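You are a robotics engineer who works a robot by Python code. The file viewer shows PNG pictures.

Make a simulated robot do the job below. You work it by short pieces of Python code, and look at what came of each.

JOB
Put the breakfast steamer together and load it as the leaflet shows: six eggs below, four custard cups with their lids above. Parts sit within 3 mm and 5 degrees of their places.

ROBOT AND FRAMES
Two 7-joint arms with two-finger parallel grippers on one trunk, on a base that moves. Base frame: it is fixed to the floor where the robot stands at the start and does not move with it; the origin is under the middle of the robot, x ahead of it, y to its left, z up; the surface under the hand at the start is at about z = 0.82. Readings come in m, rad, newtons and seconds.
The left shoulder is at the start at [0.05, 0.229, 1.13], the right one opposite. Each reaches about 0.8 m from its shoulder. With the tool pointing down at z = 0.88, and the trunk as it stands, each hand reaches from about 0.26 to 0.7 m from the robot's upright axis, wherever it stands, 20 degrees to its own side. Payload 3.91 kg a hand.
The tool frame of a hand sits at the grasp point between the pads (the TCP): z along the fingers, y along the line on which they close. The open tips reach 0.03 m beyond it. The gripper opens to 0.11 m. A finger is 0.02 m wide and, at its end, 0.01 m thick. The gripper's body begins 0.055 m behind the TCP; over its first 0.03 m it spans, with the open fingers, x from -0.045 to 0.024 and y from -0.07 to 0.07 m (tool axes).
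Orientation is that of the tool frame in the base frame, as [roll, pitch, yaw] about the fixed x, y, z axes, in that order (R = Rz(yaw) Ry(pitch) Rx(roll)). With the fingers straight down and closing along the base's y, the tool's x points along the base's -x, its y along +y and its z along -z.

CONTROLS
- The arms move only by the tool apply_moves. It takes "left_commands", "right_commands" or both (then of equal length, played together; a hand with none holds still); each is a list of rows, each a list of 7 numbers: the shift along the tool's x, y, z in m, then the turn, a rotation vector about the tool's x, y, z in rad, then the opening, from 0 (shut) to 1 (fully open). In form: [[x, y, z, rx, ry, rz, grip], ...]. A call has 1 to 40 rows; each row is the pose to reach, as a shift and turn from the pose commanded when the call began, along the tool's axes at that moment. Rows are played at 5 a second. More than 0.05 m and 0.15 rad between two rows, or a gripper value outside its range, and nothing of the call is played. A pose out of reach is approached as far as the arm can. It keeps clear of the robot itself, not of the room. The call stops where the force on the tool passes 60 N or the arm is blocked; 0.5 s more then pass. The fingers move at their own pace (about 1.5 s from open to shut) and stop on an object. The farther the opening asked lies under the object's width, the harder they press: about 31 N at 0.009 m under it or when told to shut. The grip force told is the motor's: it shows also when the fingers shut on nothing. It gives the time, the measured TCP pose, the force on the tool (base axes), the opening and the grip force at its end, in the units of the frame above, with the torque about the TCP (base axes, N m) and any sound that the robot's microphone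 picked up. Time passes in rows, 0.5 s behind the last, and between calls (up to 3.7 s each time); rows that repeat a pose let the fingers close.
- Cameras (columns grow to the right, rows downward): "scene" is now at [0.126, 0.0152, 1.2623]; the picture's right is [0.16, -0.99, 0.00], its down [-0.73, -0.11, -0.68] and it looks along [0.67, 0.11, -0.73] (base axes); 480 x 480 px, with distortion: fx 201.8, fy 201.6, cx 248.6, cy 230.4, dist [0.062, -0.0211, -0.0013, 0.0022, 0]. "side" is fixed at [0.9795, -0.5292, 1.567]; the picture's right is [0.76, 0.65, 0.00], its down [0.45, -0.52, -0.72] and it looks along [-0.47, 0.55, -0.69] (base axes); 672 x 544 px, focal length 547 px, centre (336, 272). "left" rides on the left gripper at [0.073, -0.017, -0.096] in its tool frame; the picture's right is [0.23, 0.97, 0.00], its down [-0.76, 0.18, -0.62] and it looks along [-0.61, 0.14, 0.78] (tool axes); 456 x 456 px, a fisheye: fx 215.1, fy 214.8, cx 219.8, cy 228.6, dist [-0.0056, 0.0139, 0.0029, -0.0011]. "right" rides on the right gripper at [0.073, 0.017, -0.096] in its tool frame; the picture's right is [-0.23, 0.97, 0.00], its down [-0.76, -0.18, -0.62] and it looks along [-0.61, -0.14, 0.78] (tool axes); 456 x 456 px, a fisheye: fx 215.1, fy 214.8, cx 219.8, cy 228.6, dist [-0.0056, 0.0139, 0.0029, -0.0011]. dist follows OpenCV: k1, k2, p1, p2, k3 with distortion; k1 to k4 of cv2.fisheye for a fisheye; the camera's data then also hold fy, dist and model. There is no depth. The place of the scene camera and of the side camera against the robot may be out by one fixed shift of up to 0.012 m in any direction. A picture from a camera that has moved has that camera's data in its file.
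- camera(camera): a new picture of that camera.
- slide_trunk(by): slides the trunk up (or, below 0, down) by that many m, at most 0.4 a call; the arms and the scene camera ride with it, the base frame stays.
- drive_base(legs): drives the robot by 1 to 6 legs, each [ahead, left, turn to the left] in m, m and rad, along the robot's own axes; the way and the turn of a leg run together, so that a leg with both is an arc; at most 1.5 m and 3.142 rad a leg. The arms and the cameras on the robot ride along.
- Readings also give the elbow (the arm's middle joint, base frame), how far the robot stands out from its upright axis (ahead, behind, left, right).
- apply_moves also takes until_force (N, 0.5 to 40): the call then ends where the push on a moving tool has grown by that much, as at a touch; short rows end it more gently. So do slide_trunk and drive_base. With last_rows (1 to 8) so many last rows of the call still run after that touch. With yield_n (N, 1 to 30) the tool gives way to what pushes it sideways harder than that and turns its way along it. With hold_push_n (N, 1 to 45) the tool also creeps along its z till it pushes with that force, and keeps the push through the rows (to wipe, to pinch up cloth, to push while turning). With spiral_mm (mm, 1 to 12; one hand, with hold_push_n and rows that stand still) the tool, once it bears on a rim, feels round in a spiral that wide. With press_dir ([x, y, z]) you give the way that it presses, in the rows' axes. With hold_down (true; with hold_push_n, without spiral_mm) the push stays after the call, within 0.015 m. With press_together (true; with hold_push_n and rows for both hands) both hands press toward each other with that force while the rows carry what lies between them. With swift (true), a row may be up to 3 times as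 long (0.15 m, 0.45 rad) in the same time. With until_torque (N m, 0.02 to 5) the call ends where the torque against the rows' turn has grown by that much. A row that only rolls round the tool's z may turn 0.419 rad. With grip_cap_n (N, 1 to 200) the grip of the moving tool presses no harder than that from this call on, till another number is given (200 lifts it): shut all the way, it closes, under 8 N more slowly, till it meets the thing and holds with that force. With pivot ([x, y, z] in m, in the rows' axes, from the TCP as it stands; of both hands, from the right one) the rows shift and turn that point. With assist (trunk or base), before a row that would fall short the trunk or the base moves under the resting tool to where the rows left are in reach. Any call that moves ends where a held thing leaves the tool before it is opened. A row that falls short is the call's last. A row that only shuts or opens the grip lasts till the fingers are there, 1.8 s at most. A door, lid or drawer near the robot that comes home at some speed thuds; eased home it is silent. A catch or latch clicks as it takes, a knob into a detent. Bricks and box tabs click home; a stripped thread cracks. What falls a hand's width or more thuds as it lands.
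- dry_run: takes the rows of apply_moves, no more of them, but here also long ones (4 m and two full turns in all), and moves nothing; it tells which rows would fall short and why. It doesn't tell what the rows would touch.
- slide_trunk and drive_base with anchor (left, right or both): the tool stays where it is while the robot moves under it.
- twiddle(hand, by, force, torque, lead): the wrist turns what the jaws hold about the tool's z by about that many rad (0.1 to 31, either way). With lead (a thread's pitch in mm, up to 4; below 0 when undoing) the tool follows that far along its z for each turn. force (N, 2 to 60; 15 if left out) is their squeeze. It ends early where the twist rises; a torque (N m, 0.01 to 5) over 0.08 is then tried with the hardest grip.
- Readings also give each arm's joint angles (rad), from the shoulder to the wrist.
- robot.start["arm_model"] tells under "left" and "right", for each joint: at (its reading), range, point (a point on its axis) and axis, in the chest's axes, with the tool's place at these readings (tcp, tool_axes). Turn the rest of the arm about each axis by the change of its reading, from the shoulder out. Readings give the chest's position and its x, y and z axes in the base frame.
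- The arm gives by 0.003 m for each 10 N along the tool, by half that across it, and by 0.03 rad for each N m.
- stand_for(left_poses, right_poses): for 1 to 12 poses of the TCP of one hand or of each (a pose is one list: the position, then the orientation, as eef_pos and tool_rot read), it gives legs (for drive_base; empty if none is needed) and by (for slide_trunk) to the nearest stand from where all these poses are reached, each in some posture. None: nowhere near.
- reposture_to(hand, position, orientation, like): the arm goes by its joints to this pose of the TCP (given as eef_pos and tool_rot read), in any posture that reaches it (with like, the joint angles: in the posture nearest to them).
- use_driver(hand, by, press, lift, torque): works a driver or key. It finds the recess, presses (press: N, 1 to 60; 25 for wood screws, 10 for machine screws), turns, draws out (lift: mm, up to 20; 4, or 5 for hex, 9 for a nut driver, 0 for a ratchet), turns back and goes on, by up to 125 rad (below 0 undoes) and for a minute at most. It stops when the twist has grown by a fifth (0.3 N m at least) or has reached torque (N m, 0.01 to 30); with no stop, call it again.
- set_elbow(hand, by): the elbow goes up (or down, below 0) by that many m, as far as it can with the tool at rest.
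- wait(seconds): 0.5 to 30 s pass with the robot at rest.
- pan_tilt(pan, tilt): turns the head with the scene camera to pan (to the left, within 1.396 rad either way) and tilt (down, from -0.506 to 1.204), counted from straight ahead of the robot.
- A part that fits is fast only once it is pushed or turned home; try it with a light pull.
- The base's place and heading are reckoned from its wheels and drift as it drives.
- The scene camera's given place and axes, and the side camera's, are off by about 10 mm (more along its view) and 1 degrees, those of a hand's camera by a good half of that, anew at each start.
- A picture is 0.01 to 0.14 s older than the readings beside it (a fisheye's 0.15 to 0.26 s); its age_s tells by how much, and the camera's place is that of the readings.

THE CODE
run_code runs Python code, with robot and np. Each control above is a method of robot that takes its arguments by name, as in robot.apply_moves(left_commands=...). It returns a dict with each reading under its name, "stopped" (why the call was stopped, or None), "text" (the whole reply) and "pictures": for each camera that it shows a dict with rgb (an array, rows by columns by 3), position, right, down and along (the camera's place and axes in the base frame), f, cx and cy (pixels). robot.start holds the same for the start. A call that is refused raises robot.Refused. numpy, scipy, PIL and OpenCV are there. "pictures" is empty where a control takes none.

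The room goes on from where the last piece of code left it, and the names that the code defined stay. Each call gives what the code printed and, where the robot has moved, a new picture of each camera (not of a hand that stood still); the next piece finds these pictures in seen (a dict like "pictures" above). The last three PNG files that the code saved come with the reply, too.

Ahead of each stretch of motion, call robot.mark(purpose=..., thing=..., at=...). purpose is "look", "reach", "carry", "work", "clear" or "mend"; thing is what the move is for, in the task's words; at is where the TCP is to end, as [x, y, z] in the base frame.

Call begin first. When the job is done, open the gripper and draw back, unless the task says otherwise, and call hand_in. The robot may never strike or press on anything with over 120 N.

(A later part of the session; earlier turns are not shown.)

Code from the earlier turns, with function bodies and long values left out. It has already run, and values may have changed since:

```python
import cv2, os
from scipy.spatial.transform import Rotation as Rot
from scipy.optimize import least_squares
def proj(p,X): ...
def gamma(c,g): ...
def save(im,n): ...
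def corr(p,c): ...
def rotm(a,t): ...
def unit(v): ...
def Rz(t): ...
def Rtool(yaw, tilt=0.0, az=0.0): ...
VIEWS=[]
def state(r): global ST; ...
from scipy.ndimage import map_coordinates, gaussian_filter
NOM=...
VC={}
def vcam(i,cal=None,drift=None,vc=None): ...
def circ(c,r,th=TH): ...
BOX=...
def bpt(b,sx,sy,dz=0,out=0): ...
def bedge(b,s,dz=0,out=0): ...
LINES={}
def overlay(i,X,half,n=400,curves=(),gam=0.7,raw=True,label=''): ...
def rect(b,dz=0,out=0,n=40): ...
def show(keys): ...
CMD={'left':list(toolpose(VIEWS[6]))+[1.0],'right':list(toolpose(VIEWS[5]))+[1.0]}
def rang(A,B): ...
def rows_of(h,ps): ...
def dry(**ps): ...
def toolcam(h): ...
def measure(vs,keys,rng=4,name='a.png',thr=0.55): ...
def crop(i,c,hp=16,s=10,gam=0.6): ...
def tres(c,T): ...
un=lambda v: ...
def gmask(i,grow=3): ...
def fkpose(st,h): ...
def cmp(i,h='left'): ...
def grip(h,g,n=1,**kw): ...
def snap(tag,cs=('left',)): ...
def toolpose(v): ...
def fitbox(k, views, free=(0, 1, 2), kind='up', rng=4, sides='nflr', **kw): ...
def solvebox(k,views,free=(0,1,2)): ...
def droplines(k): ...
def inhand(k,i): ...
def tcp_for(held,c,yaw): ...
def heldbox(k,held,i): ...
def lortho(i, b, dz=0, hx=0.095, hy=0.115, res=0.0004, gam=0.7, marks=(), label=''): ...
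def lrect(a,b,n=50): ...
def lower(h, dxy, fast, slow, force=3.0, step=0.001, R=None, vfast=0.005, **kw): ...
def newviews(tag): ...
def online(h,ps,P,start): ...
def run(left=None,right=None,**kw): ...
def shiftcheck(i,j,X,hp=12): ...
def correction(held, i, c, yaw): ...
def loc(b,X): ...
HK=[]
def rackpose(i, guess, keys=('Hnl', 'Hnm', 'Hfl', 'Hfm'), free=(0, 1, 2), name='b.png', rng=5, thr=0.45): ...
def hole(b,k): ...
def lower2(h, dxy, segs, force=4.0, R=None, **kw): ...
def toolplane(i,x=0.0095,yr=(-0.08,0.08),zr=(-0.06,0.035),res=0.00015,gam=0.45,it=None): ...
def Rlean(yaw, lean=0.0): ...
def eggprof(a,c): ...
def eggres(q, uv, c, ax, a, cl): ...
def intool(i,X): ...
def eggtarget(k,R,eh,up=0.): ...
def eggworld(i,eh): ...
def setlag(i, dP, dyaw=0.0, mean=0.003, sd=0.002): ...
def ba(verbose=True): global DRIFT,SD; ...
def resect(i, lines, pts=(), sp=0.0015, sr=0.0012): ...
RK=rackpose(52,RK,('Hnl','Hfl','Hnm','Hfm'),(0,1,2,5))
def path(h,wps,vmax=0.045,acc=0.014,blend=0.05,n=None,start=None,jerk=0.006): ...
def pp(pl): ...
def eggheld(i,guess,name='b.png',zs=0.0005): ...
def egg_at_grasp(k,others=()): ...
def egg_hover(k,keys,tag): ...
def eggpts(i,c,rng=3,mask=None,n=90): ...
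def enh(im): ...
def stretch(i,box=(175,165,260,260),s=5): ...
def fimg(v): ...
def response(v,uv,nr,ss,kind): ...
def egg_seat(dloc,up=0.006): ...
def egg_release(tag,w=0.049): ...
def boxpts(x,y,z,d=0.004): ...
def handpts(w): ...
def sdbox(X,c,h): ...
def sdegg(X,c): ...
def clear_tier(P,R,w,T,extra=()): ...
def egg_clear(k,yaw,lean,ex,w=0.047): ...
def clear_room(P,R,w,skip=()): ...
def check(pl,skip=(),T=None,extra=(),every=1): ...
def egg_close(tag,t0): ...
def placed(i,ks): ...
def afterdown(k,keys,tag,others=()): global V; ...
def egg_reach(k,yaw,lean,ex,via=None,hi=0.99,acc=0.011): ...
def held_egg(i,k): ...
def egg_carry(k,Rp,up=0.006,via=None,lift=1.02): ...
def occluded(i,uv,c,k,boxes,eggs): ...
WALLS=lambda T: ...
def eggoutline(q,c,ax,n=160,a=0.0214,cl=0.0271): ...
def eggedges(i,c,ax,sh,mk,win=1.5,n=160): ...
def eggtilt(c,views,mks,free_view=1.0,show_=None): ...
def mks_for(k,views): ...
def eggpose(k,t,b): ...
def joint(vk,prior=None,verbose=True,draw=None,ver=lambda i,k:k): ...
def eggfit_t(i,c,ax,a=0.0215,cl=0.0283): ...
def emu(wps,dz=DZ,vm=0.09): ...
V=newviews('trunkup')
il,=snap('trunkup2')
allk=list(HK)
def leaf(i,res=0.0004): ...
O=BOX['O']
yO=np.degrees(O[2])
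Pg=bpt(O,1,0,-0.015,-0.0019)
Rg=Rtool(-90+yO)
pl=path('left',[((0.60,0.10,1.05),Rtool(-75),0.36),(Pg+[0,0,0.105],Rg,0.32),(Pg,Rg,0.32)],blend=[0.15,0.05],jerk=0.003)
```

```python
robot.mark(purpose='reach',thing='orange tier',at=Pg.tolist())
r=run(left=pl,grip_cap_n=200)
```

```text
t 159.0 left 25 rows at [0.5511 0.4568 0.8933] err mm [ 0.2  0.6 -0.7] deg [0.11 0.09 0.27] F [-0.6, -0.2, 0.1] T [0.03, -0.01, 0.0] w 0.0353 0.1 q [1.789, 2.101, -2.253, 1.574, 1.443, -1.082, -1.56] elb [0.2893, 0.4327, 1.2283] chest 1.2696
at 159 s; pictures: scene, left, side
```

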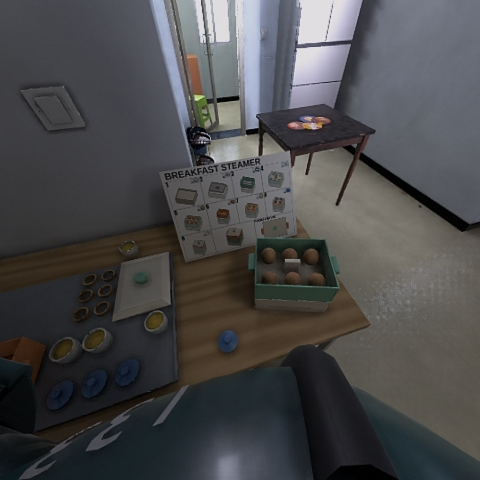

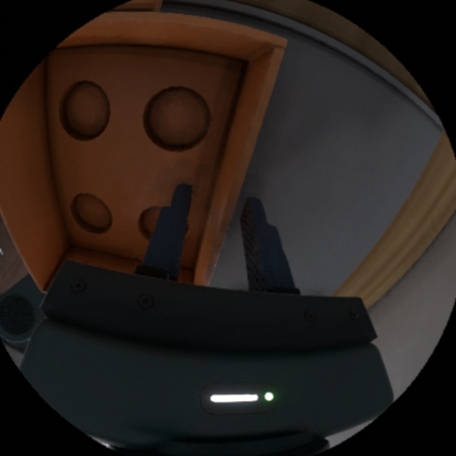

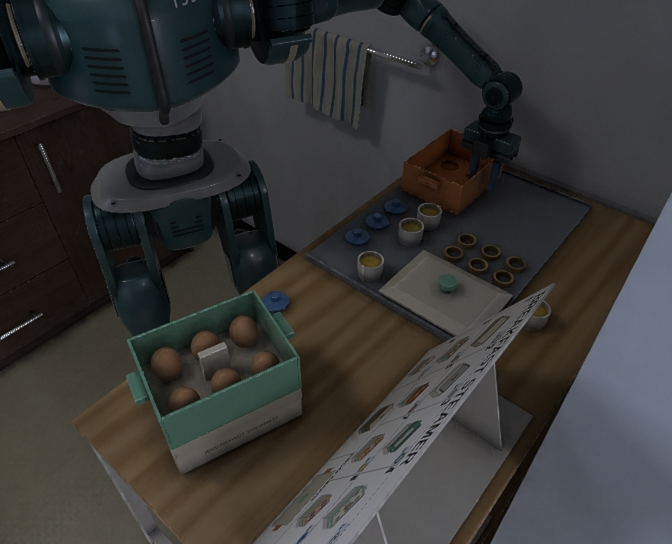

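```python
V=newviews('orangegrasp'); il,=snap('orangegrasp2'); cmp(il); VC[il]=np.zeros(6); iOg=il
seatm=[circ([0.034*a,0.049*b,0],0.021) for a in(-1,1) for b in(-1,1)]
a=lortho(il,BOX['O'],0,0.095,0.12,0.0003,0.5,marks=[lrect(0.0749,0.0979),lrect(0.0711,0.0941)])
b=lortho(il,BOX['O'],-0.064,0.095,0.12,0.0003,0.5,marks=seatm+[lrect(0.0711,0.0941)])
save(a,'a.png'); save(b,'b.png')
print([(k,round(m['sig'],2)) for k,m in LINES.items() if k[0] in (25,27,31)])
```

```text
orangegrasp {'scene': 156, 'right': 157, 'left': 158, 'side': 159}
view 160 left orangegrasp2
160 fused [0.5512 0.4567 0.8938] eef- [-0.1  0.1 -0.5] fk- [ 0.5 -0.4 -0.8] [-0.01 -0.03  0.04] cmd- [-0.3 -0.5  0.2] [-0.09 -0.07 -0.3 ]
[((25, 'G', 'f', 0, 0), 0.3), ((25, 'G', 'l', 0, 0), 0.3), ((31, 'B', 'f', 0, 0), 0.3), ((27, 'O', 'f', 0, 0), 0.3)]
at 159 s; pictures: a.png, b.png
```

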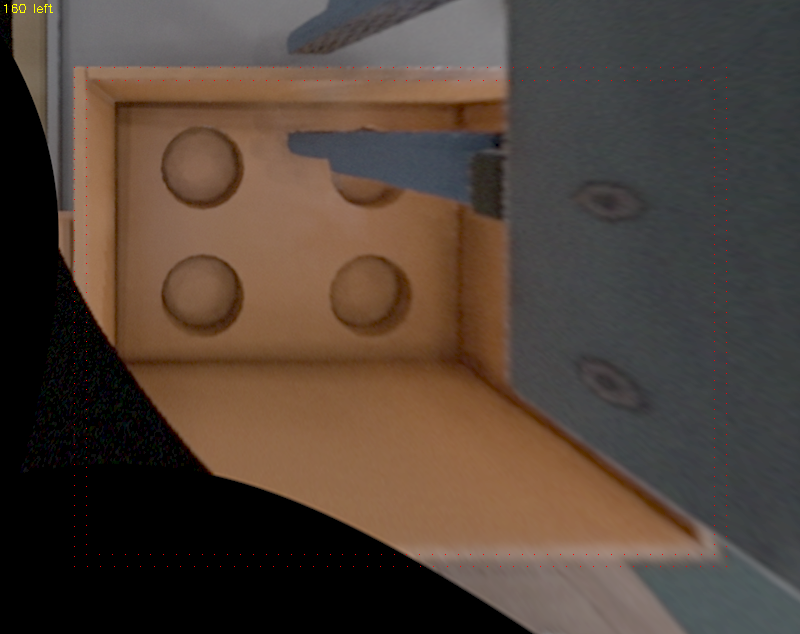

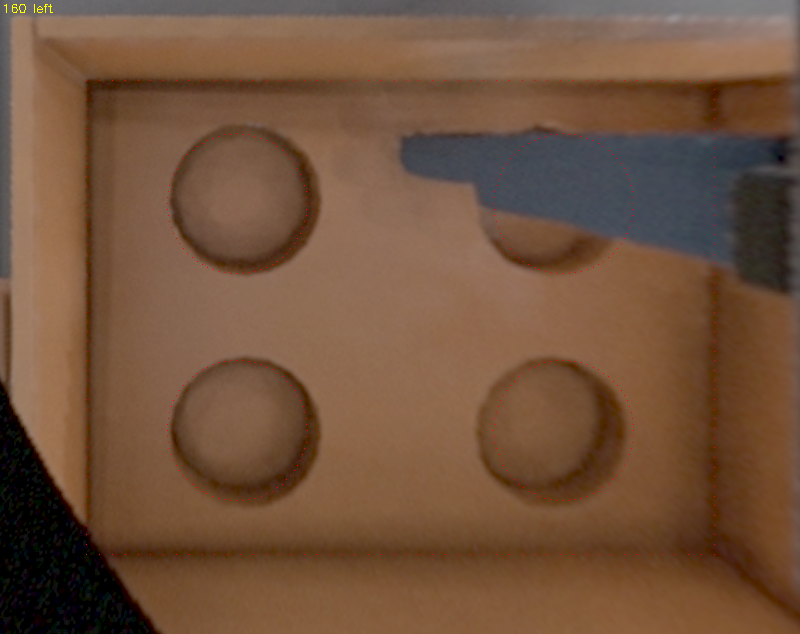

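```python
robot.mark(purpose='reach',thing='orange tier',at=CMD['left'][0].tolist())
r=grip('left',0.0,grip_cap_n=200)
iOh,=snap('orangeheld'); VC[iOh]=np.zeros(6); cmp(iOh)
a=lortho(iOh,BOX['O'],0,0.095,0.12,0.0003,0.5,marks=[lrect(0.0749,0.0979),lrect(0.0711,0.0941)]); save(a,'a.png')
```

```text
t 160.1 left 1 rows at [0.5515 0.4568 0.8937] err mm [ 0.6  0.6 -0.3] deg [ 0.06 -0.03 -0.13] F [0.3, 0.8, 0.1] T [0.0, -0.02, -0.02] w 0.0038 30.5 q [1.787, 2.101, -2.251, 1.574, 1.443, -1.082, -1.566] elb [0.2893, 0.4327, 1.2283] chest 1.2696
['left_mean force: [-0.25, -0.09, 0.16]']
view 161 left orangeheld
161 fused [0.5519 0.4568 0.8939] eef- [-0.4 -0.  -0.2] fk- [-0.1 -0.1 -0.6] [0.11 0.01 0.07] cmd- [-1.  -0.7  0.1] [-0.03 -0.03  0.07]
at 160 s; pictures: scene, left, side, a.png
```

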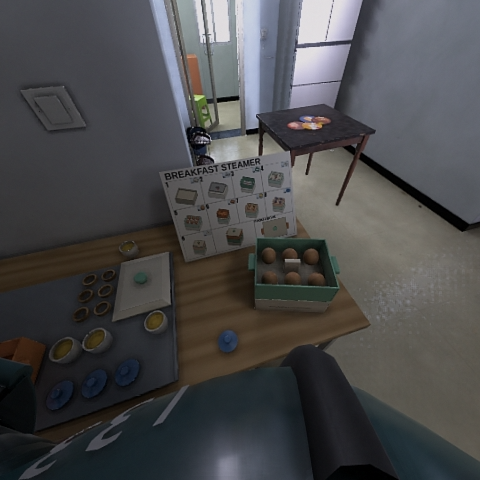

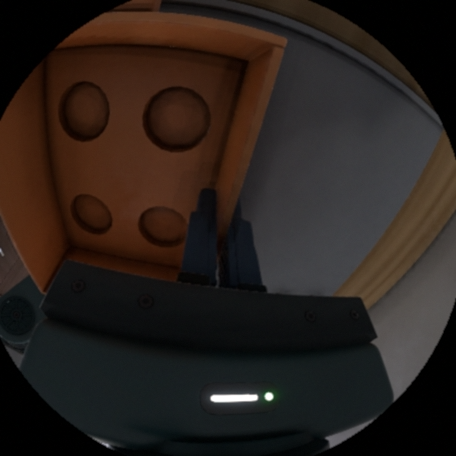

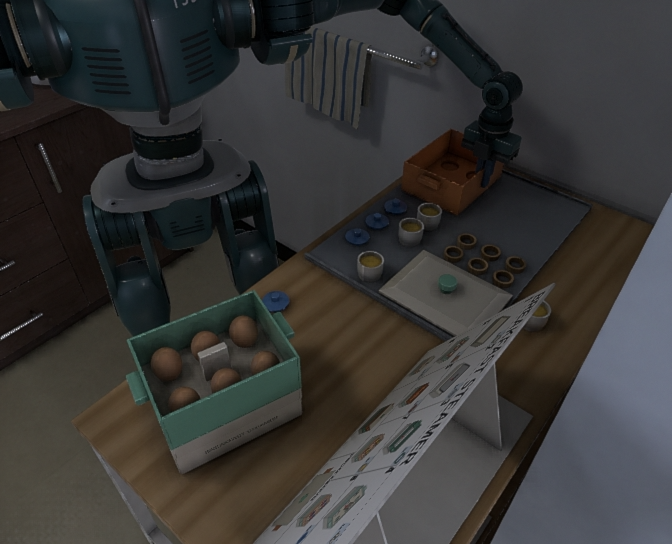

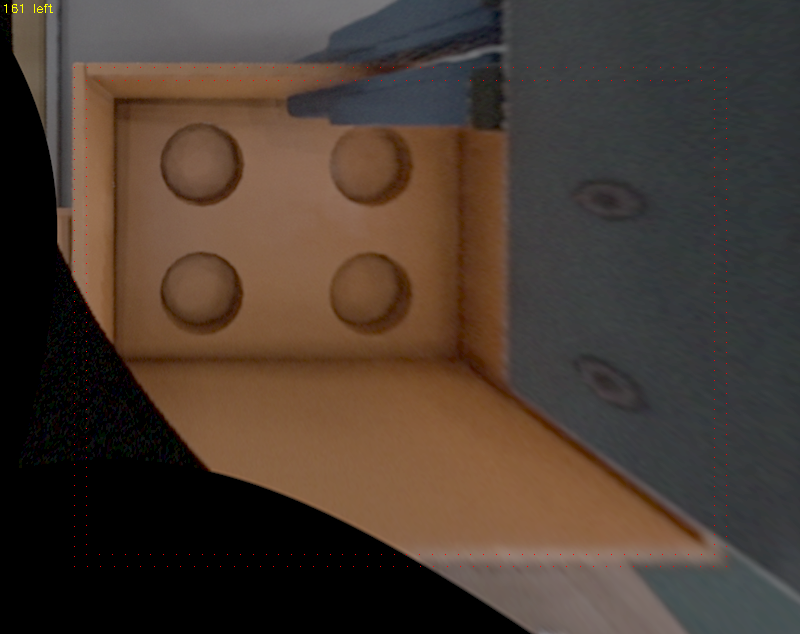

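```python
def fitcurves(views,model,x0,sd,wins=(3,1.5,1.0),thr=0.012,spx=0.35,mu=None,verbose=True):
    # views: {key:(view index, camera fn(x), mask)}; model(x,key)-> [(name,points,kind)] ; 'up'/'down' use normal = right of the curve's direction in the picture
    x=np.array(x0,float); sd=np.array(sd,float); mu=x.copy() if mu is None else np.array(mu,float)
    def curves(x,key):
        q=views[key][1](x); return [(c[0],c[1] if c[1].shape[-1]==2 else proj(q,c[1]))+tuple(c[2:]) for c in model(x,key,q)]
    for win in wins:
        obs={}
        for key,(i,cf,mk) in views.items():
            v=VIEWS[i]; H,W=v['p']['rgb'].shape[:2]; L=[]
            for c in curves(x,key):
                nm,uv,kind=c[:3]; t=np.gradient(uv,axis=0); nr=unit(np.c_[t[:,1],-t[:,0]]+1e-12); ok=np.isfinite(uv).all(1)&(uv[:,0]>4)&(uv[:,0]<W-4)&(uv[:,1]>4)&(uv[:,1]<H-4)
                uv=np.nan_to_num(uv); nr=np.nan_to_num(nr)
                if v['cam'] in NOM: ok&=np.hypot(*(uv-[219.8,228.6]).T)<230
                if mk is not None: ok&=mk(uv)
                if len(c)>3 and c[3] is not None: ok&=c[3]
                w_=win if v['cam']=='left' else min(win,1.6); ss=np.arange(-w_,w_+.01,0.05); Rp=gaussian_filter(response(v,uv,nr,ss,kind),(1.0,0)); j=Rp.argmax(1); w=Rp.max(1); ok&=(j>1)&(j<len(ss)-2)&(w>thr)
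                ln=np.linalg.norm(t,axis=1); wt=np.minimum(w/0.05,1)*np.sqrt(np.clip(np.nan_to_num(ln)/4,0.01,1))
                L.append((nm,ok,(uv+nr*ss[j][:,None])[ok],nr[ok],wt[ok]))
            obs[key]=L
        def f(z):
            xx=mu+z*sd; r=[z]
            for key in views:
                for c,(nm,ok,p,nr,w) in zip(curves(xx,key),obs[key]): r.append(w*((c[1][ok]-p)*nr).sum(1)/spx)
            return np.nan_to_num(np.concatenate(r))
        n=len(x)
        def rho(z2):
            o=np.array([2*(np.sqrt(1+z2)-1),(1+z2)**-0.5,-0.5*(1+z2)**-1.5]); o[:,:n]=[z2[:n],np.ones(n),np.zeros(n)]; return o
        s=least_squares(f,(x-mu)/sd,loss=rho,max_nfev=15,diff_step=None,x_scale=1.0); x=mu+s.x*sd
    sg=np.sqrt(np.diag(np.linalg.inv(s.jac.T@s.jac)))*sd
    if verbose:
        for key in views: print(key,{nm:(int(ok.sum()),round(float(np.median(((c[1][ok]-p)*nr).sum(1))),2) if ok.any() else None) for c,(nm,ok,p,nr,w) in zip(curves(x,key),obs[key])})
    return x,sg,obs
def drawfit(i,q,curves,obs,box=None,s=2,gam=0.5):
    im=VIEWS[i]['p']['rgb']; x0,y0,x1,y1=box or (0,0,im.shape[1],im.shape[0]); x0=max(int(x0),0); y0=max(int(y0),0); x1=int(x1); y1=int(y1)
    o=gamma(cv2.resize(im[y0:y1,x0:x1],None,fx=s,fy=s,interpolation=cv2.INTER_CUBIC),gam).copy()
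    def dots(uv,col):
        for p in uv:
            if np.isfinite(p).all() and np.abs(p).max()<3000: cv2.circle(o,tuple(np.round((p-[x0,y0]+0.5)*s-0.5).astype(int).tolist()),0,col,-1)
    for c in curves: dots(c[1] if c[1].shape[-1]==2 else proj(q,c[1]),(255,0,0))
    for L in obs: dots(L[2],(0,255,0))
    return o
def seg(a,b,n=40,t0=0.04,t1=0.96): a=np.array(a,float); b=np.array(b,float); return a+np.linspace(t0,t1,n)[:,None]*(b-a)
RN=Rtool(-90).T
def orange_model(x,key,q):
    t=x[:3]; R=RN@Rot.from_rotvec(x[3:6]).as_matrix(); hx,hy,fl,sx,sy,sr,wl=x[6:13]; T=lambda P:P@R.T+t; C=[]
    C+=[('far',T(seg((hx,hy,0),(hx,0.01,0))),'edge'),('left',T(seg((hx,hy,0),(0,hy,0))),'edge'),('near',T(seg((-hx,0,0),(-hx,-hy,0))),'edge')]
    a,b=hx-wl,hy-wl
    C+=[('fl_l',T(seg((a,b,fl),(-a,b,fl))),'valley'),('fl_n',T(seg((-a,b,fl),(-a,-b,fl))),'valley'),('fl_r',T(seg((-a,-b,fl),(0.03,-b,fl))),'valley')]
    for u in(-1,1):
        for v in(-1,1): C.append(('s%d%d'%(u,v),T(circ([u*sx,v*sy,fl],sr)),'edge'))
    return C
qt=toolcam('left')
x0=np.r_[0,-0.0731,-0.015,0,0,0,0.0749,0.0979,-0.063,0.0347,0.0457,0.022,0.0038]
sd0=np.r_[0.003,0.003,0.002,0.01,0.01,0.01,0.0002,0.0002,0.003,0.002,0.002,0.001,0.0002]
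P,R=toolpose(VIEWS[iOh]); x0[:3]=R.T@(bpt(BOX['O'],0,0)+[0.0008,0.0003,0]-P); print(x0[:3])
xo,sg,obs=fitcurves({'h':(iOh,lambda x:qt,gmask(iOh,3))},orange_model,x0,sd0,wins=(3,2,1.2,1.0))
print((xo*1e3).round(2),'\n',(sg*1e3).round(2))
save(drawfit(iOh,qt,orange_model(xo,'h',qt),obs['h'],(0,0,320,310),3),'a.png')
```

```text
[-0.0004 -0.0732 -0.0151]
h {'far': (29, -0.0), 'left': (26, 0.0), 'near': (31, 0.0), 'fl_l': (32, -0.05), 'fl_n': (34, -0.1), 'fl_r': (40, 0.53), 's-1-1': (72, -0.05), 's-11': (72, -0.0), 's1-1': (53, -0.0), 's11': (72, 0.05)}
[  0.19 -72.88 -14.35  -2.28  -0.82  -0.82  75.08  97.73 -62.62  34.93  45.88  22.83   4.27] 
 [0.16 0.13 0.18 1.19 1.55 0.55 0.15 0.17 0.19 0.07 0.09 0.05 0.07]
at 160 s; pictures: a.png
```

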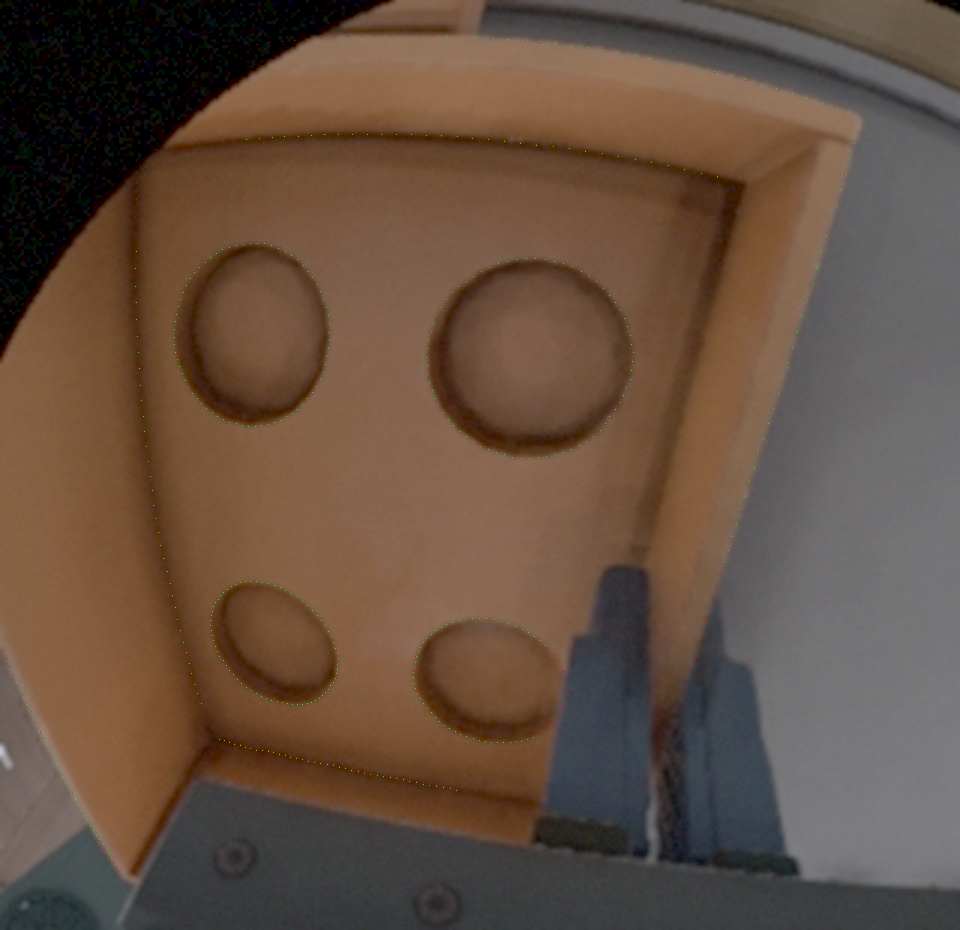

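```python
HELDO=(xo[:3].copy(),RN@Rot.from_rotvec(xo[3:6]*0.5).as_matrix()); SEATS=dict(sx=0.0349,sy=0.0459,r=0.0226,fl=-0.0626)
def green_model(x,key,q):
    b=np.r_[x[:3],x[3],x[4],x[5],0,0]; C=[]
    for s in 'nflr':
        C.append((s,seg(*bedge(b,s),60),'edge'))
    return C
for i in (155,136):
    q=vcam(i); xg,sg,obs=fitcurves({'h':(i,lambda x:q,gmask(i,3))},green_model,BOX['GS'][:6],[0.003,0.003,0.02,0.0002,0.0002,0.0004],wins=(2,1.2,1.0))
    print(i,xg,np.degrees(xg[2]),(sg*1e3).round(2))
    save(drawfit(i,q,green_model(xg,'h',q),obs['h'],(100,0,390,200) if i==155 else None,4 if i==155 else 2),'a.png' if i==155 else 'b.png')
print(BOX['GS'])
```

```text
h {'n': (39, 0.06), 'f': (60, 0.0), 'l': (39, 0.0), 'r': (60, 0.0)}
155 [ 0.5383 -0.2823 -0.3216  0.0748  0.0981  0.9639] -18.426488538322356 [0.07 0.06 1.01 0.1  0.13 0.26]
h {'n': (60, -0.0), 'f': (31, 0.23), 'l': (46, 0.03), 'r': (20, -0.46)}
136 [ 0.5374 -0.2827 -0.3218  0.075   0.0972  0.9624] -18.440129555806728 [0.12 0.25 1.44 0.13 0.17 0.3 ]
[ 0.5367 -0.2818 -0.3226  0.0748  0.0979  0.9635  0.0005  0.0004]
at 160 s; pictures: a.png, b.png
```

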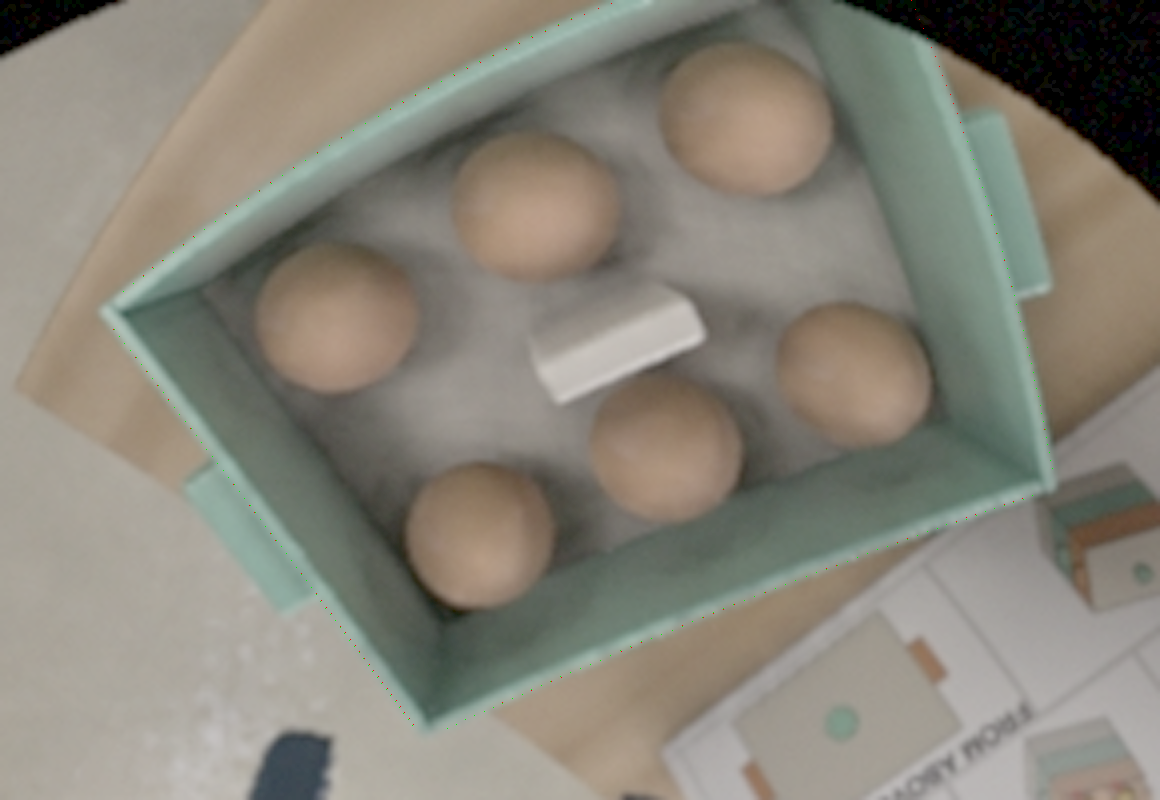

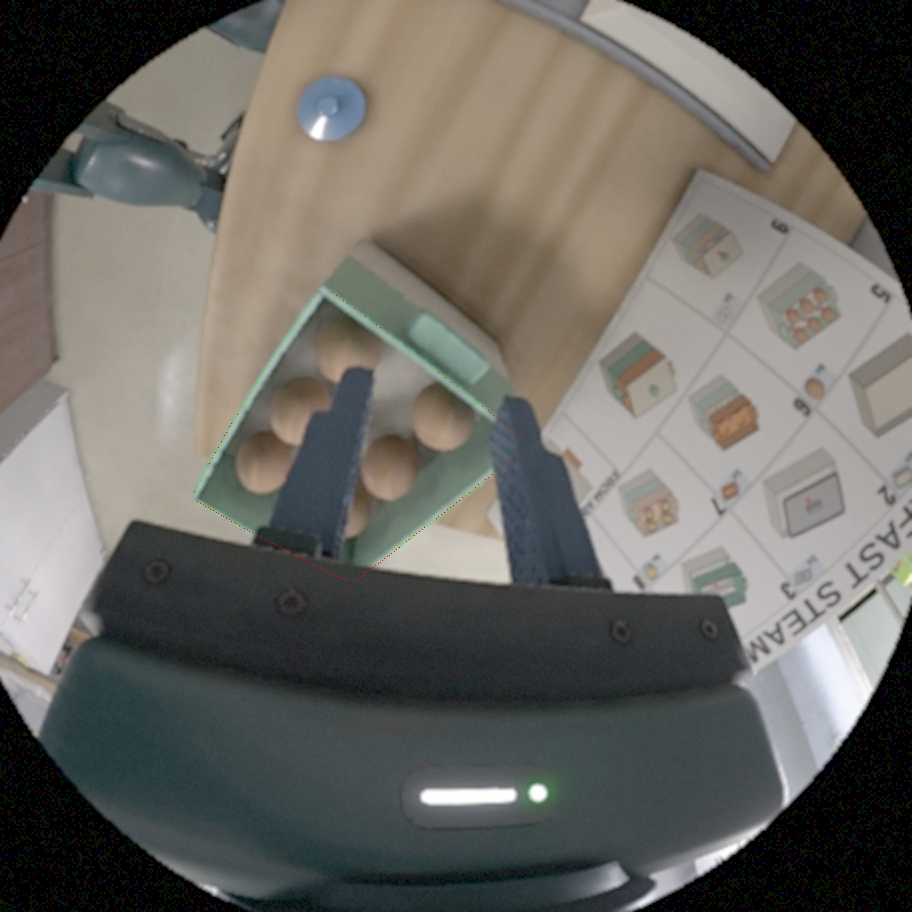

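```python
cT=np.array([0.5374,-0.2821,0.9635+0.0737]); yT=np.radians(-18.44)
Ph,Rh=tcp_for(HELDO,cT+[0,0,0.016],yT); print(Ph)
P0_,R0_,_=CMD['left']
pl=path('left',[(P0_+[0,0,0.115],R0_,0),((0.605,0.06,1.07),Rtool(-100),0),(Ph+[0,0,0.03],Rh,0),(Ph,Rh,0)],vmax=0.042,acc=0.011,blend=[0.06,0.15,0.025],jerk=0.003)
pp(pl); check(pl); dry(left=pl)
# lowest points of the tier along the way
for P,R,g in pl[:9]+pl[-11:]:
    c=P+R@HELDO[0]; print((c-[0,0,0.084]).round(3),end=' ')
```

```text
[ 0.6065 -0.3053  1.0388]
[[   0.551    0.456    0.9    -88.999    0.   ]
 [   0.551    0.456    0.916  -88.999    0.   ]
 [   0.551    0.456    0.942  -88.999    0.   ]
 [   0.552    0.45     0.977  -88.999    0.   ]
 [   0.556    0.422    1.005  -89.891    0.   ]
 [   0.561    0.385    1.019  -91.035    0.   ]
 [   0.566    0.345    1.026  -92.075    0.   ]
 [   0.571    0.306    1.032  -93.175    0.   ]
 [   0.577    0.266    1.038  -94.276    0.   ]
 [   0.582    0.227    1.044  -95.377    0.   ]
 [   0.588    0.187    1.05   -96.534    0.   ]
 [   0.592    0.147    1.055  -97.723    0.   ]
 [   0.596    0.107    1.06   -98.882    0.   ]
 [   0.599    0.067    1.063 -100.011    0.   ]
 [   0.602    0.026    1.066 -100.945    0.   ]
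 [   0.603   -0.014    1.068 -101.858    0.   ]
 [   0.605   -0.054    1.069 -102.749    0.   ]
 [   0.606   -0.095    1.069 -103.621    0.   ]
 [   0.606   -0.135    1.069 -104.5      0.   ]
 [   0.606   -0.176    1.069 -105.432    0.   ]
 [   0.606   -0.216    1.069 -106.365    0.   ]
 [   0.606   -0.256    1.069 -107.285    0.   ]
 [   0.606   -0.287    1.067 -107.996    0.   ]
 [   0.606   -0.303    1.055 -108.416    0.   ]
 [   0.606   -0.305    1.045 -108.416    0.   ]
 [   0.606   -0.305    1.04  -108.416    0.   ]
 [   0.606   -0.305    1.039 -108.416    0.   ]]
clear mm {'table': (49, 0), 'leftwall': (59, 0), 'CA': (91, 0), 'L1': (120, 0), 'CB': (124, 5), 'L2': (141, 6), 'CC': (144, 8)}
dry {'left': 27} every row is in reach
[0.478 0.455 0.83 ] [0.478 0.455 0.846] [0.478 0.455 0.872] [0.479 0.449 0.907] [0.483 0.422 0.936] [0.488 0.386 0.95 ] [0.493 0.348 0.956] [0.499 0.31  0.962] [0.504 0.272 0.969] [ 0.534 -0.038  0.999] [ 0.535 -0.078  1.   ] [ 0.535 -0.117  1.   ] [ 0.536 -0.156  1.   ] [ 0.536 -0.196  0.999] [ 0.537 -0.234  0.999] [ 0.537 -0.265  0.997] [ 0.537 -0.28   0.985] [ 0.537 -0.282  0.975] [ 0.537 -0.282  0.97 ] [ 0.537 -0.282  0.969]
at 160 s; pictures: scene, side
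```

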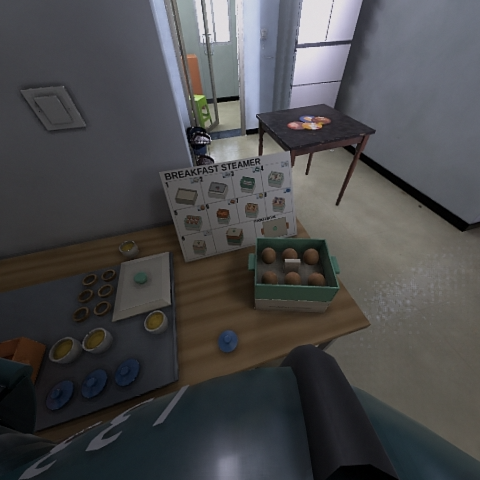

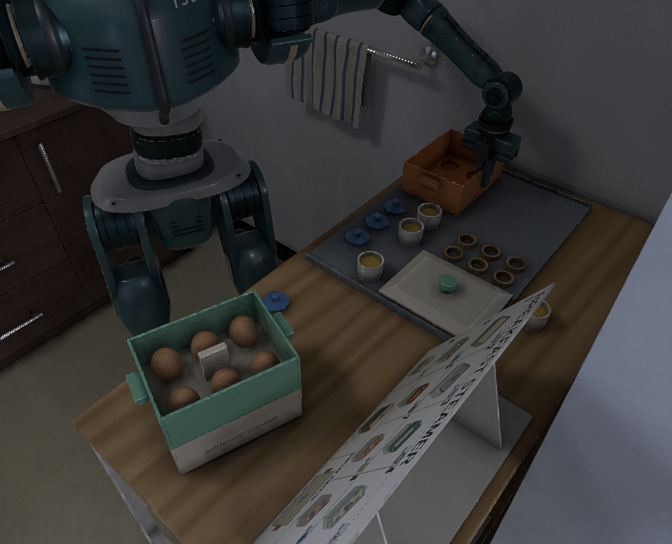

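```python
Ph,Rh=tcp_for(HELDO,cT+[0,0,0.019],yT)
pl=path('left',[(P0_+[0,0,0.115],R0_,0),((0.605,0.06,1.072),Rtool(-100),0),(Ph+[0,0,0.03],Rh,0),(Ph,Rh,0)],vmax=0.042,acc=0.011,blend=[0.06,0.15,0.025],jerk=0.003)
robot.mark(purpose='carry',thing='orange tier',at=Ph.tolist())
r=run(left=pl)
```

```text
t 165.8 left 27 rows at [ 0.6071 -0.3054  1.0424] err mm [ 0.6 -0.1  0.6] deg [-0.01 -0.18  0.21] F [0.5, -0.8, -2.7] T [-0.1, -0.14, 0.0] w 0.0037 30.7 q [1.566, 0.059, -1.719, 1.148, 1.625, -1.433, -0.36] elb [0.5739, -0.0091, 1.2748] chest 1.277
at 166 s; pictures: scene, left, side
```

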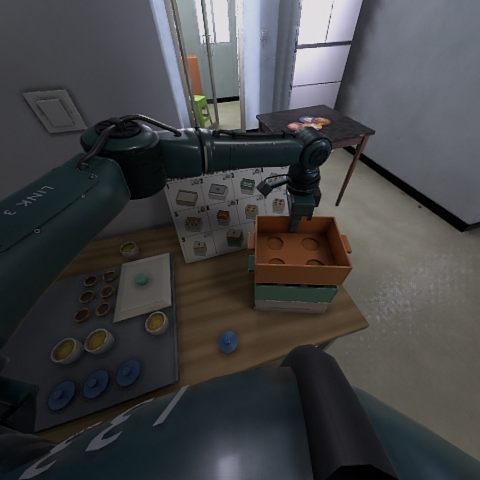

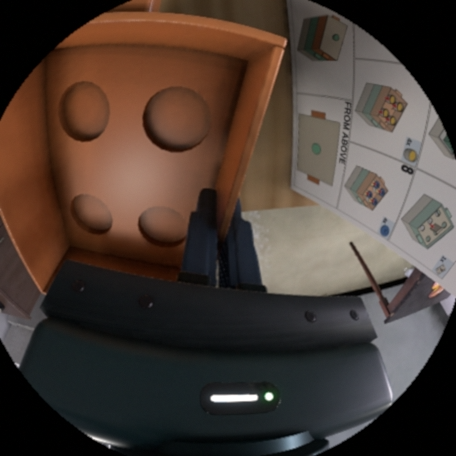

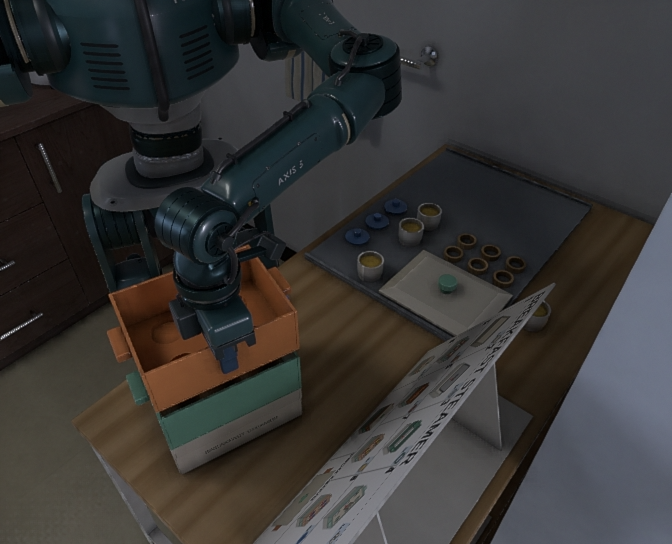

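```python
V=newviews('orangehover'); ids=snap('orangehover2',('left','right','scene','side')); iH,iR,iS,iD=ids; cmp(iH)
for i in ids: VC[i]=np.zeros(6)
sd1=sd0.copy(); sd1[6:]=1e-5; sd1[3:6]=0.03
xh,sg,obs=fitcurves({'h':(iH,lambda x:qt,gmask(iH,3))},orange_model,xo,sd1,wins=(2,1.2,1.0)); print('change in hand mm',((xh-xo)[:3]*1e3).round(2),'deg',np.degrees((xh-xo)[3:6]).round(2))
BOX['OS']=BOX['O'].copy(); H2=(xh[:3].copy(),RN@Rot.from_rotvec(xh[3:6]-xo[3:6]*0.5).as_matrix()); heldbox('OS',H2,iH); OS=BOX['OS']; print(OS,np.degrees(OS[[2,6,7]]))
GT=BOX['GS'].copy(); GT[:2]=cT[:2]; GT[2]=yT
def wire(b,h):
    return [rect(b,n=60),rect(b,-h,n=60)]+[seg(bpt(b,u,v),bpt(b,u,v,-h),25,0,1) for u in(-1,1) for v in(-1,1)]
c=bpt(GT,0,0,0.01)
save(np.hstack([overlay(i,c,0.15,660,wire(OS,0.0737)+wire(GT,0.0737),gam=0.6,raw=False) for i in (iD,iS)]),'a.png'); save(overlay(iR,c,0.16,700,wire(OS,0.0737)+wire(GT,0.0737),gam=0.6,raw=False),'b.png')
```

```text
orangehover {'scene': 162, 'right': 163, 'left': 164, 'side': 165}
view 166 left orangehover2
view 167 right orangehover2
view 168 scene orangehover2
view 169 side orangehover2
166 fused [ 0.607  -0.3051  1.0424] eef- [ 0.1 -0.3  0. ] fk- [-0.2 -0.1  0.1] [0.01 0.05 0.01] cmd- [-0.5 -0.2 -0.6] [ 0.1   0.19 -0.12]
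h {'far': (29, -0.0), 'left': (26, 0.0), 'near': (32, -0.02), 'fl_l': (32, 0.03), 'fl_n': (32, -0.35), 'fl_r': (18, 0.7), 's-1-1': (72, -0.12), 's-11': (72, -0.03), 's1-1': (53, 0.15), 's11': (72, 0.09)}
change in hand mm [-0.12 -0.02 -0.03] deg [ 0.13 -0.14  0.  ]
[ 0.5378 -0.2822 -0.3196  0.0749  0.0979  1.0565  0.0017 -0.0062] [-18.3138   0.0993  -0.3537]
at 166 s; pictures: a.png, b.png
```

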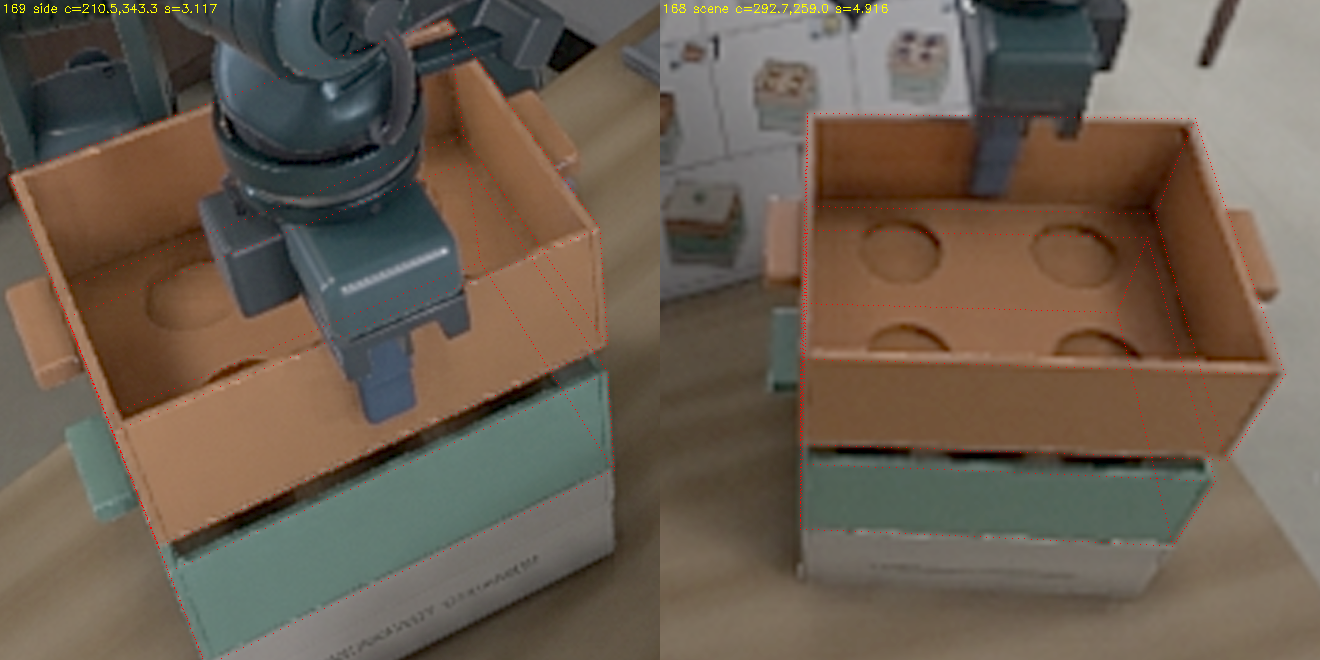

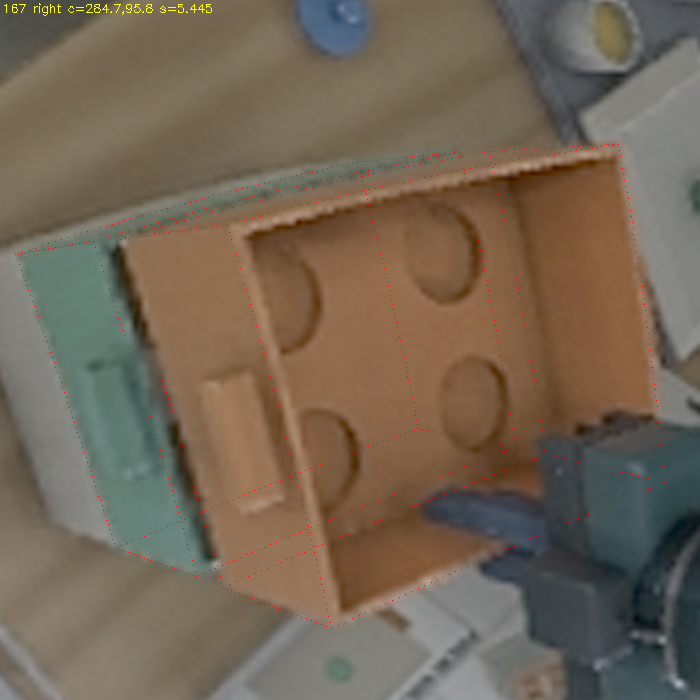

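```python
def vert(b,u,v,z0,z1,n=24): return seg(bpt(b,u,v,z0),bpt(b,u,v,z1),n,0.06,0.94)
def stackfit(ids,O0,G0,sdO=(0.002,0.002,0.002,0.01,0.003,0.003),draw=True,seated=False):
    q0={i:vcam(i) for i in ids}; H=0.0737
    def ob(x):
        b=O0.copy(); b[[0,1,5,2,6,7]]+=x[:6]; return b
    def model(x,key,q):
        o=ob(x); g=G0; cam=VIEWS[key]['cam']; C=[]; E=lambda b,s,dz,t0=0.05,t1=0.95:seg(*bedge(b,s,dz),40,t0,t1)
        if cam=='side':
            for nm,b in(('o',o),('g',g)): C+=[(nm+'fl',vert(b,1,1,0,-H),'edge'),(nm+'nr',vert(b,-1,-1,0,-H*0.4),'edge'),(nm+'bf',E(b,'f',-H),'edge'),(nm+'fr',vert(b,1,-1,0,-H),'edge')]
            C+=[('on',E(o,'n',0),'edge'),('ol',E(o,'l',0),'edge')]
        if cam=='scene':
            for nm,b in(('o',o),('g',g)): C+=[(nm+'nr',vert(b,-1,-1,0,-H),'edge'),(nm+'nl',vert(b,-1,1,0,-H),'edge'),(nm+'bn',E(b,'n',-H),'edge')]
            C+=[('of',E(o,'f',0),'edge'),('or',E(o,'r',0),'edge'),('ol',E(o,'l',0),'edge')]
        if cam=='right':
            for nm,b in(('o',o),('g',g)): C+=[(nm+'fr',vert(b,1,-1,0,-H),'edge'),(nm+'br',E(b,'r',-H),'edge'),(nm+'nl',vert(b,-1,1,0,-H),'edge')]
            C+=[('ol',E(o,'l',0),'edge'),('of',E(o,'f',0),'edge')]
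        return C
    views={i:(i,(lambda x,n=n,i=i:corr(q0[i],x[6+6*n:12+6*n])),None) for n,i in enumerate(ids)}
    x,sg,obs=fitcurves(views,model,np.zeros(6+6*len(ids)),np.r_[sdO,np.tile([0.0015]*3+[0.002]*3,len(ids))],wins=(1.6,1.2,1.0))
    o=ob(x); print('orange vs green (tier axes) mm',(loc(G0,bpt(o,0,0,-H))*1e3).round(2),'yaw',np.degrees(o[2]-G0[2]).round(2),'tilt',np.degrees(o[6:]).round(2),'sd',(sg[:4]*1e3).round(2))
    if draw:
        ims=[]
        for i in ids:
            q=views[i][1](x); c=proj(q,bpt(G0,0,0,0.01)); h=110 if VIEWS[i]['cam']=='side' else 66; s=2 if h==110 else 440/132
            im=drawfit(i,q,model(x,i,q),obs[i],(c[0]-h,c[1]-h,c[0]+h,c[1]+h),s,0.6); ims.append(cv2.resize(im,(440,440)))
        save(np.hstack(ims),'a.png')
    return o
o=stackfit([iD,iS,iR],OS,GT); o=stackfit([165,162,163],OS,GT)
print('by readings',(loc(GT,bpt(OS,0,0,-0.0737))*1e3).round(2))
```

```text
169 {'ofl': (24, 0.03), 'onr': (24, 0.12), 'obf': (40, -0.04), 'ofr': (24, 0.02), 'gfl': (24, -0.22), 'gnr': (24, -0.2), 'gbf': (40, -0.05), 'gfr': (24, 0.12), 'on': (35, 0.07), 'ol': (36, 0.0)}
168 {'onr': (24, -0.04), 'onl': (24, -0.11), 'obn': (40, 0.02), 'gnr': (24, -0.04), 'gnl': (24, 0.07), 'gbn': (40, -0.03), 'of': (40, -0.07), 'or': (7, 0.07), 'ol': (21, -0.19)}
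167 {'ofr': (24, 0.26), 'obr': (40, -0.11), 'onl': (11, -0.87), 'gfr': (24, 0.09), 'gbr': (40, 0.25), 'gnl': (16, 0.36), 'ol': (38, -0.04), 'of': (28, 0.16)}
orange vs green (tier axes) mm [ 1.32  0.84 18.23] yaw 0.04 tilt [ 0.06 -0.48] sd [0.2  0.18 0.28 1.35]
165 {'ofl': (24, 0.03), 'onr': (24, 0.1), 'obf': (40, -0.04), 'ofr': (24, 0.03), 'gfl': (24, -0.24), 'gnr': (24, -0.16), 'gbf': (40, -0.05), 'gfr': (24, 0.14), 'on': (31, 0.07), 'ol': (36, 0.0)}
162 {'onr': (24, -0.03), 'onl': (24, -0.13), 'obn': (40, 0.02), 'gnr': (24, -0.02), 'gnl': (24, 0.1), 'gbn': (40, -0.03), 'of': (39, -0.05), 'or': (8, 0.1), 'ol': (21, -0.17)}
163 {'ofr': (24, 0.24), 'obr': (40, -0.12), 'onl': (11, -0.94), 'gfr': (24, 0.09), 'gbr': (40, 0.27), 'gnl': (16, 0.5), 'ol': (37, -0.05), 'of': (26, 0.18)}
orange vs green (tier axes) mm [ 1.34  0.83 18.25] yaw 0.04 tilt [ 0.06 -0.48] sd [0.2  0.18 0.28 1.35]
by readings [ 0.84  0.2  19.35]
at 166 s; pictures: a.png
```

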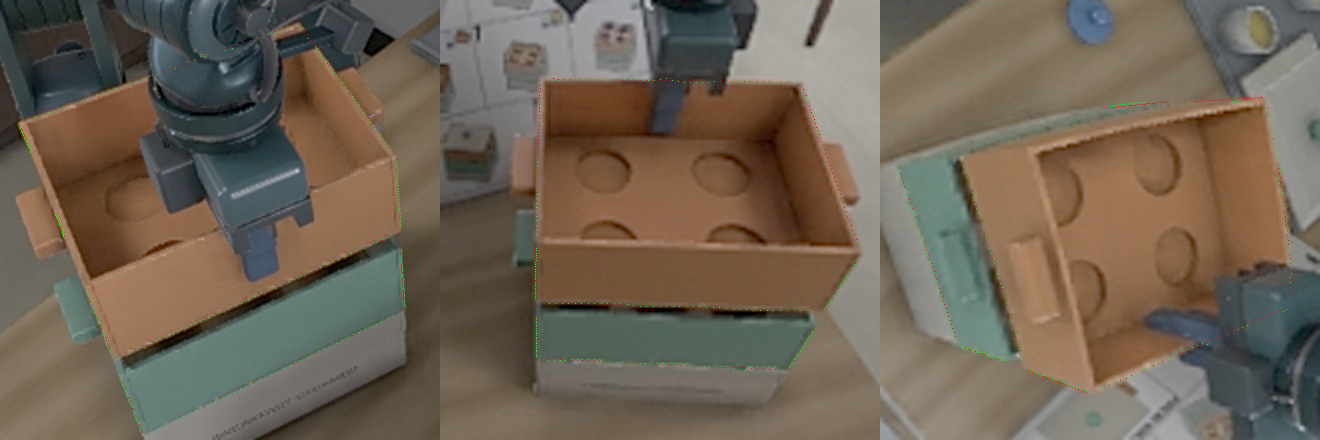

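```python
d=Rz(yT)@[-0.0007,-0.00055,0]; Rn=rotm(Rz(yT)@[0,1,0],np.radians(0.28))@CMD['left'][1]
robot.mark(purpose='carry',thing='orange tier',at=(CMD['left'][0]+d-[0,0,0.0185]).tolist())
r=lower2('left',d[:2],[(0.006,0.003),(0.016,0.002),(0.022,0.0012)],force=5.0,R=Rn)
```

```text
t 168.9 left 12 rows at [ 0.6054 -0.3058  1.0247] err mm [-0.3 -0.2  0. ] deg [-0.04  0.09  0.21] F [0.3, 0.2, -2.3] T [-0.03, -0.23, 0.0] w 0.0037 30.9 q [1.531, 0.051, -1.726, 1.127, 1.606, -1.414, -0.368] elb [0.5715, -0.0132, 1.2597] chest 1.277
STOPPED stopped in row 12 (left hand): the force on the tool changed by as much as was asked; the commanded pose now lies on the row's line, as far along as the tool got
at 169 s; pictures: scene, left, side
```

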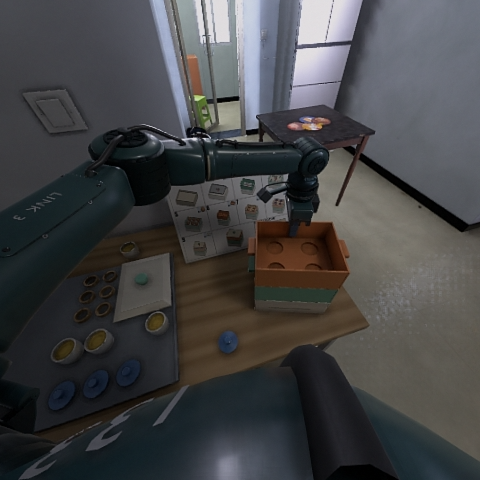

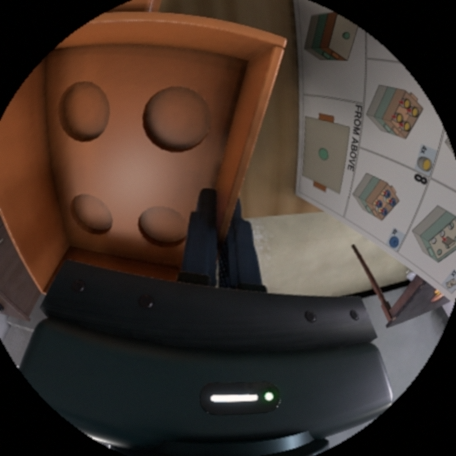

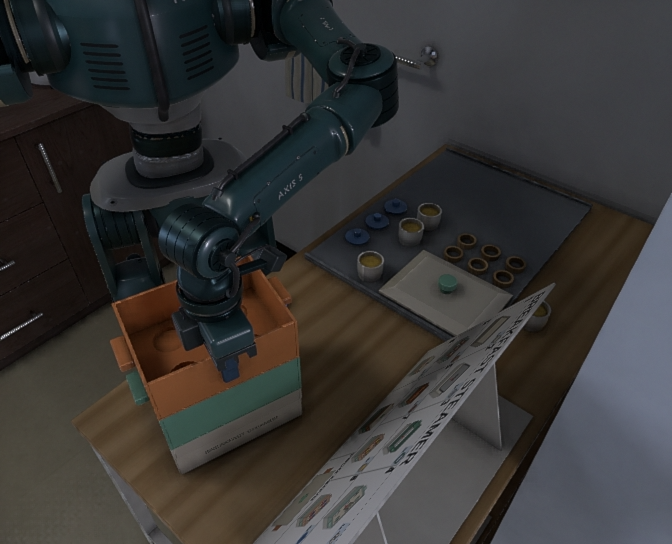

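```python
V=newviews('orangedown'); ids=snap('orangedown2',('left','right')); iH,iR=ids; cmp(iH)
for i in ids: VC[i]=np.zeros(6)
xh,sg,obs=fitcurves({'h':(iH,lambda x:qt,gmask(iH,3))},orange_model,xo,sd1,wins=(2,1.2,1.0),verbose=False); print('change in hand mm',((xh-xo)[:3]*1e3).round(2),'deg',np.degrees((xh-xo)[3:6]).round(2))
H2=(xh[:3].copy(),RN@Rot.from_rotvec(xh[3:6]-xo[3:6]*0.5).as_matrix()); heldbox('OS',H2,iH); OS=BOX['OS']; print(OS,np.degrees(OS[[2,6,7]]))
print('by readings',(loc(GT,bpt(OS,0,0,-0.0737))*1e3).round(2))
o=stackfit([V['side'],V['scene'],iR],OS,GT)
c=bpt(GT,0,0,0.01)
save(np.hstack([overlay(i,c,0.15,600,[],gam=0.6,raw=False) for i in (V['side'],V['scene'])]),'b.png')
```

```text
orangedown {'scene': 170, 'right': 171, 'left': 172, 'side': 173}
view 174 left orangedown2
view 175 right orangedown2
174 fused [ 0.606  -0.3058  1.0245] eef- [-0.6 -0.   0.2] fk- [0.8 0.2 0.1] [-0.01 -0.07  0.04] cmd- [-0.4  0.2  0.2] [ 0.03 -0.02 -0.2 ]
change in hand mm [-0.1  -0.01 -0.01] deg [ 0.09 -0.11  0.01]
[ 0.5369 -0.283  -0.3183  0.0749  0.0979  1.0393  0.001   0.003 ] [-18.2379   0.0552   0.1741]
by readings [-0.44 -0.9   2.08]
173 {'ofl': (24, 0.03), 'onr': (24, -0.01), 'obf': (40, -0.03), 'ofr': (24, -0.02), 'gfl': (24, -0.3), 'gnr': (24, 0.23), 'gbf': (40, -0.03), 'gfr': (24, 0.03), 'on': (27, 0.06), 'ol': (36, 0.05)}
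170 {'onr': (24, -0.19), 'onl': (24, -0.12), 'obn': (40, 0.06), 'gnr': (24, -0.05), 'gnl': (24, 0.05), 'gbn': (39, -0.06), 'of': (31, -0.04), 'or': (11, -0.69), 'ol': (25, 0.14)}
175 {'ofr': (24, 0.25), 'obr': (40, -0.03), 'onl': (11, -0.59), 'gfr': (24, 0.17), 'gbr': (40, 0.26), 'gnl': (4, -0.42), 'ol': (37, 0.01), 'of': (28, 0.06)}
orange vs green (tier axes) mm [0.21 0.24 0.21] yaw 0.04 tilt [0.16 0.01] sd [0.19 0.18 0.28 1.37]
at 169 s; pictures: a.png, b.png
```

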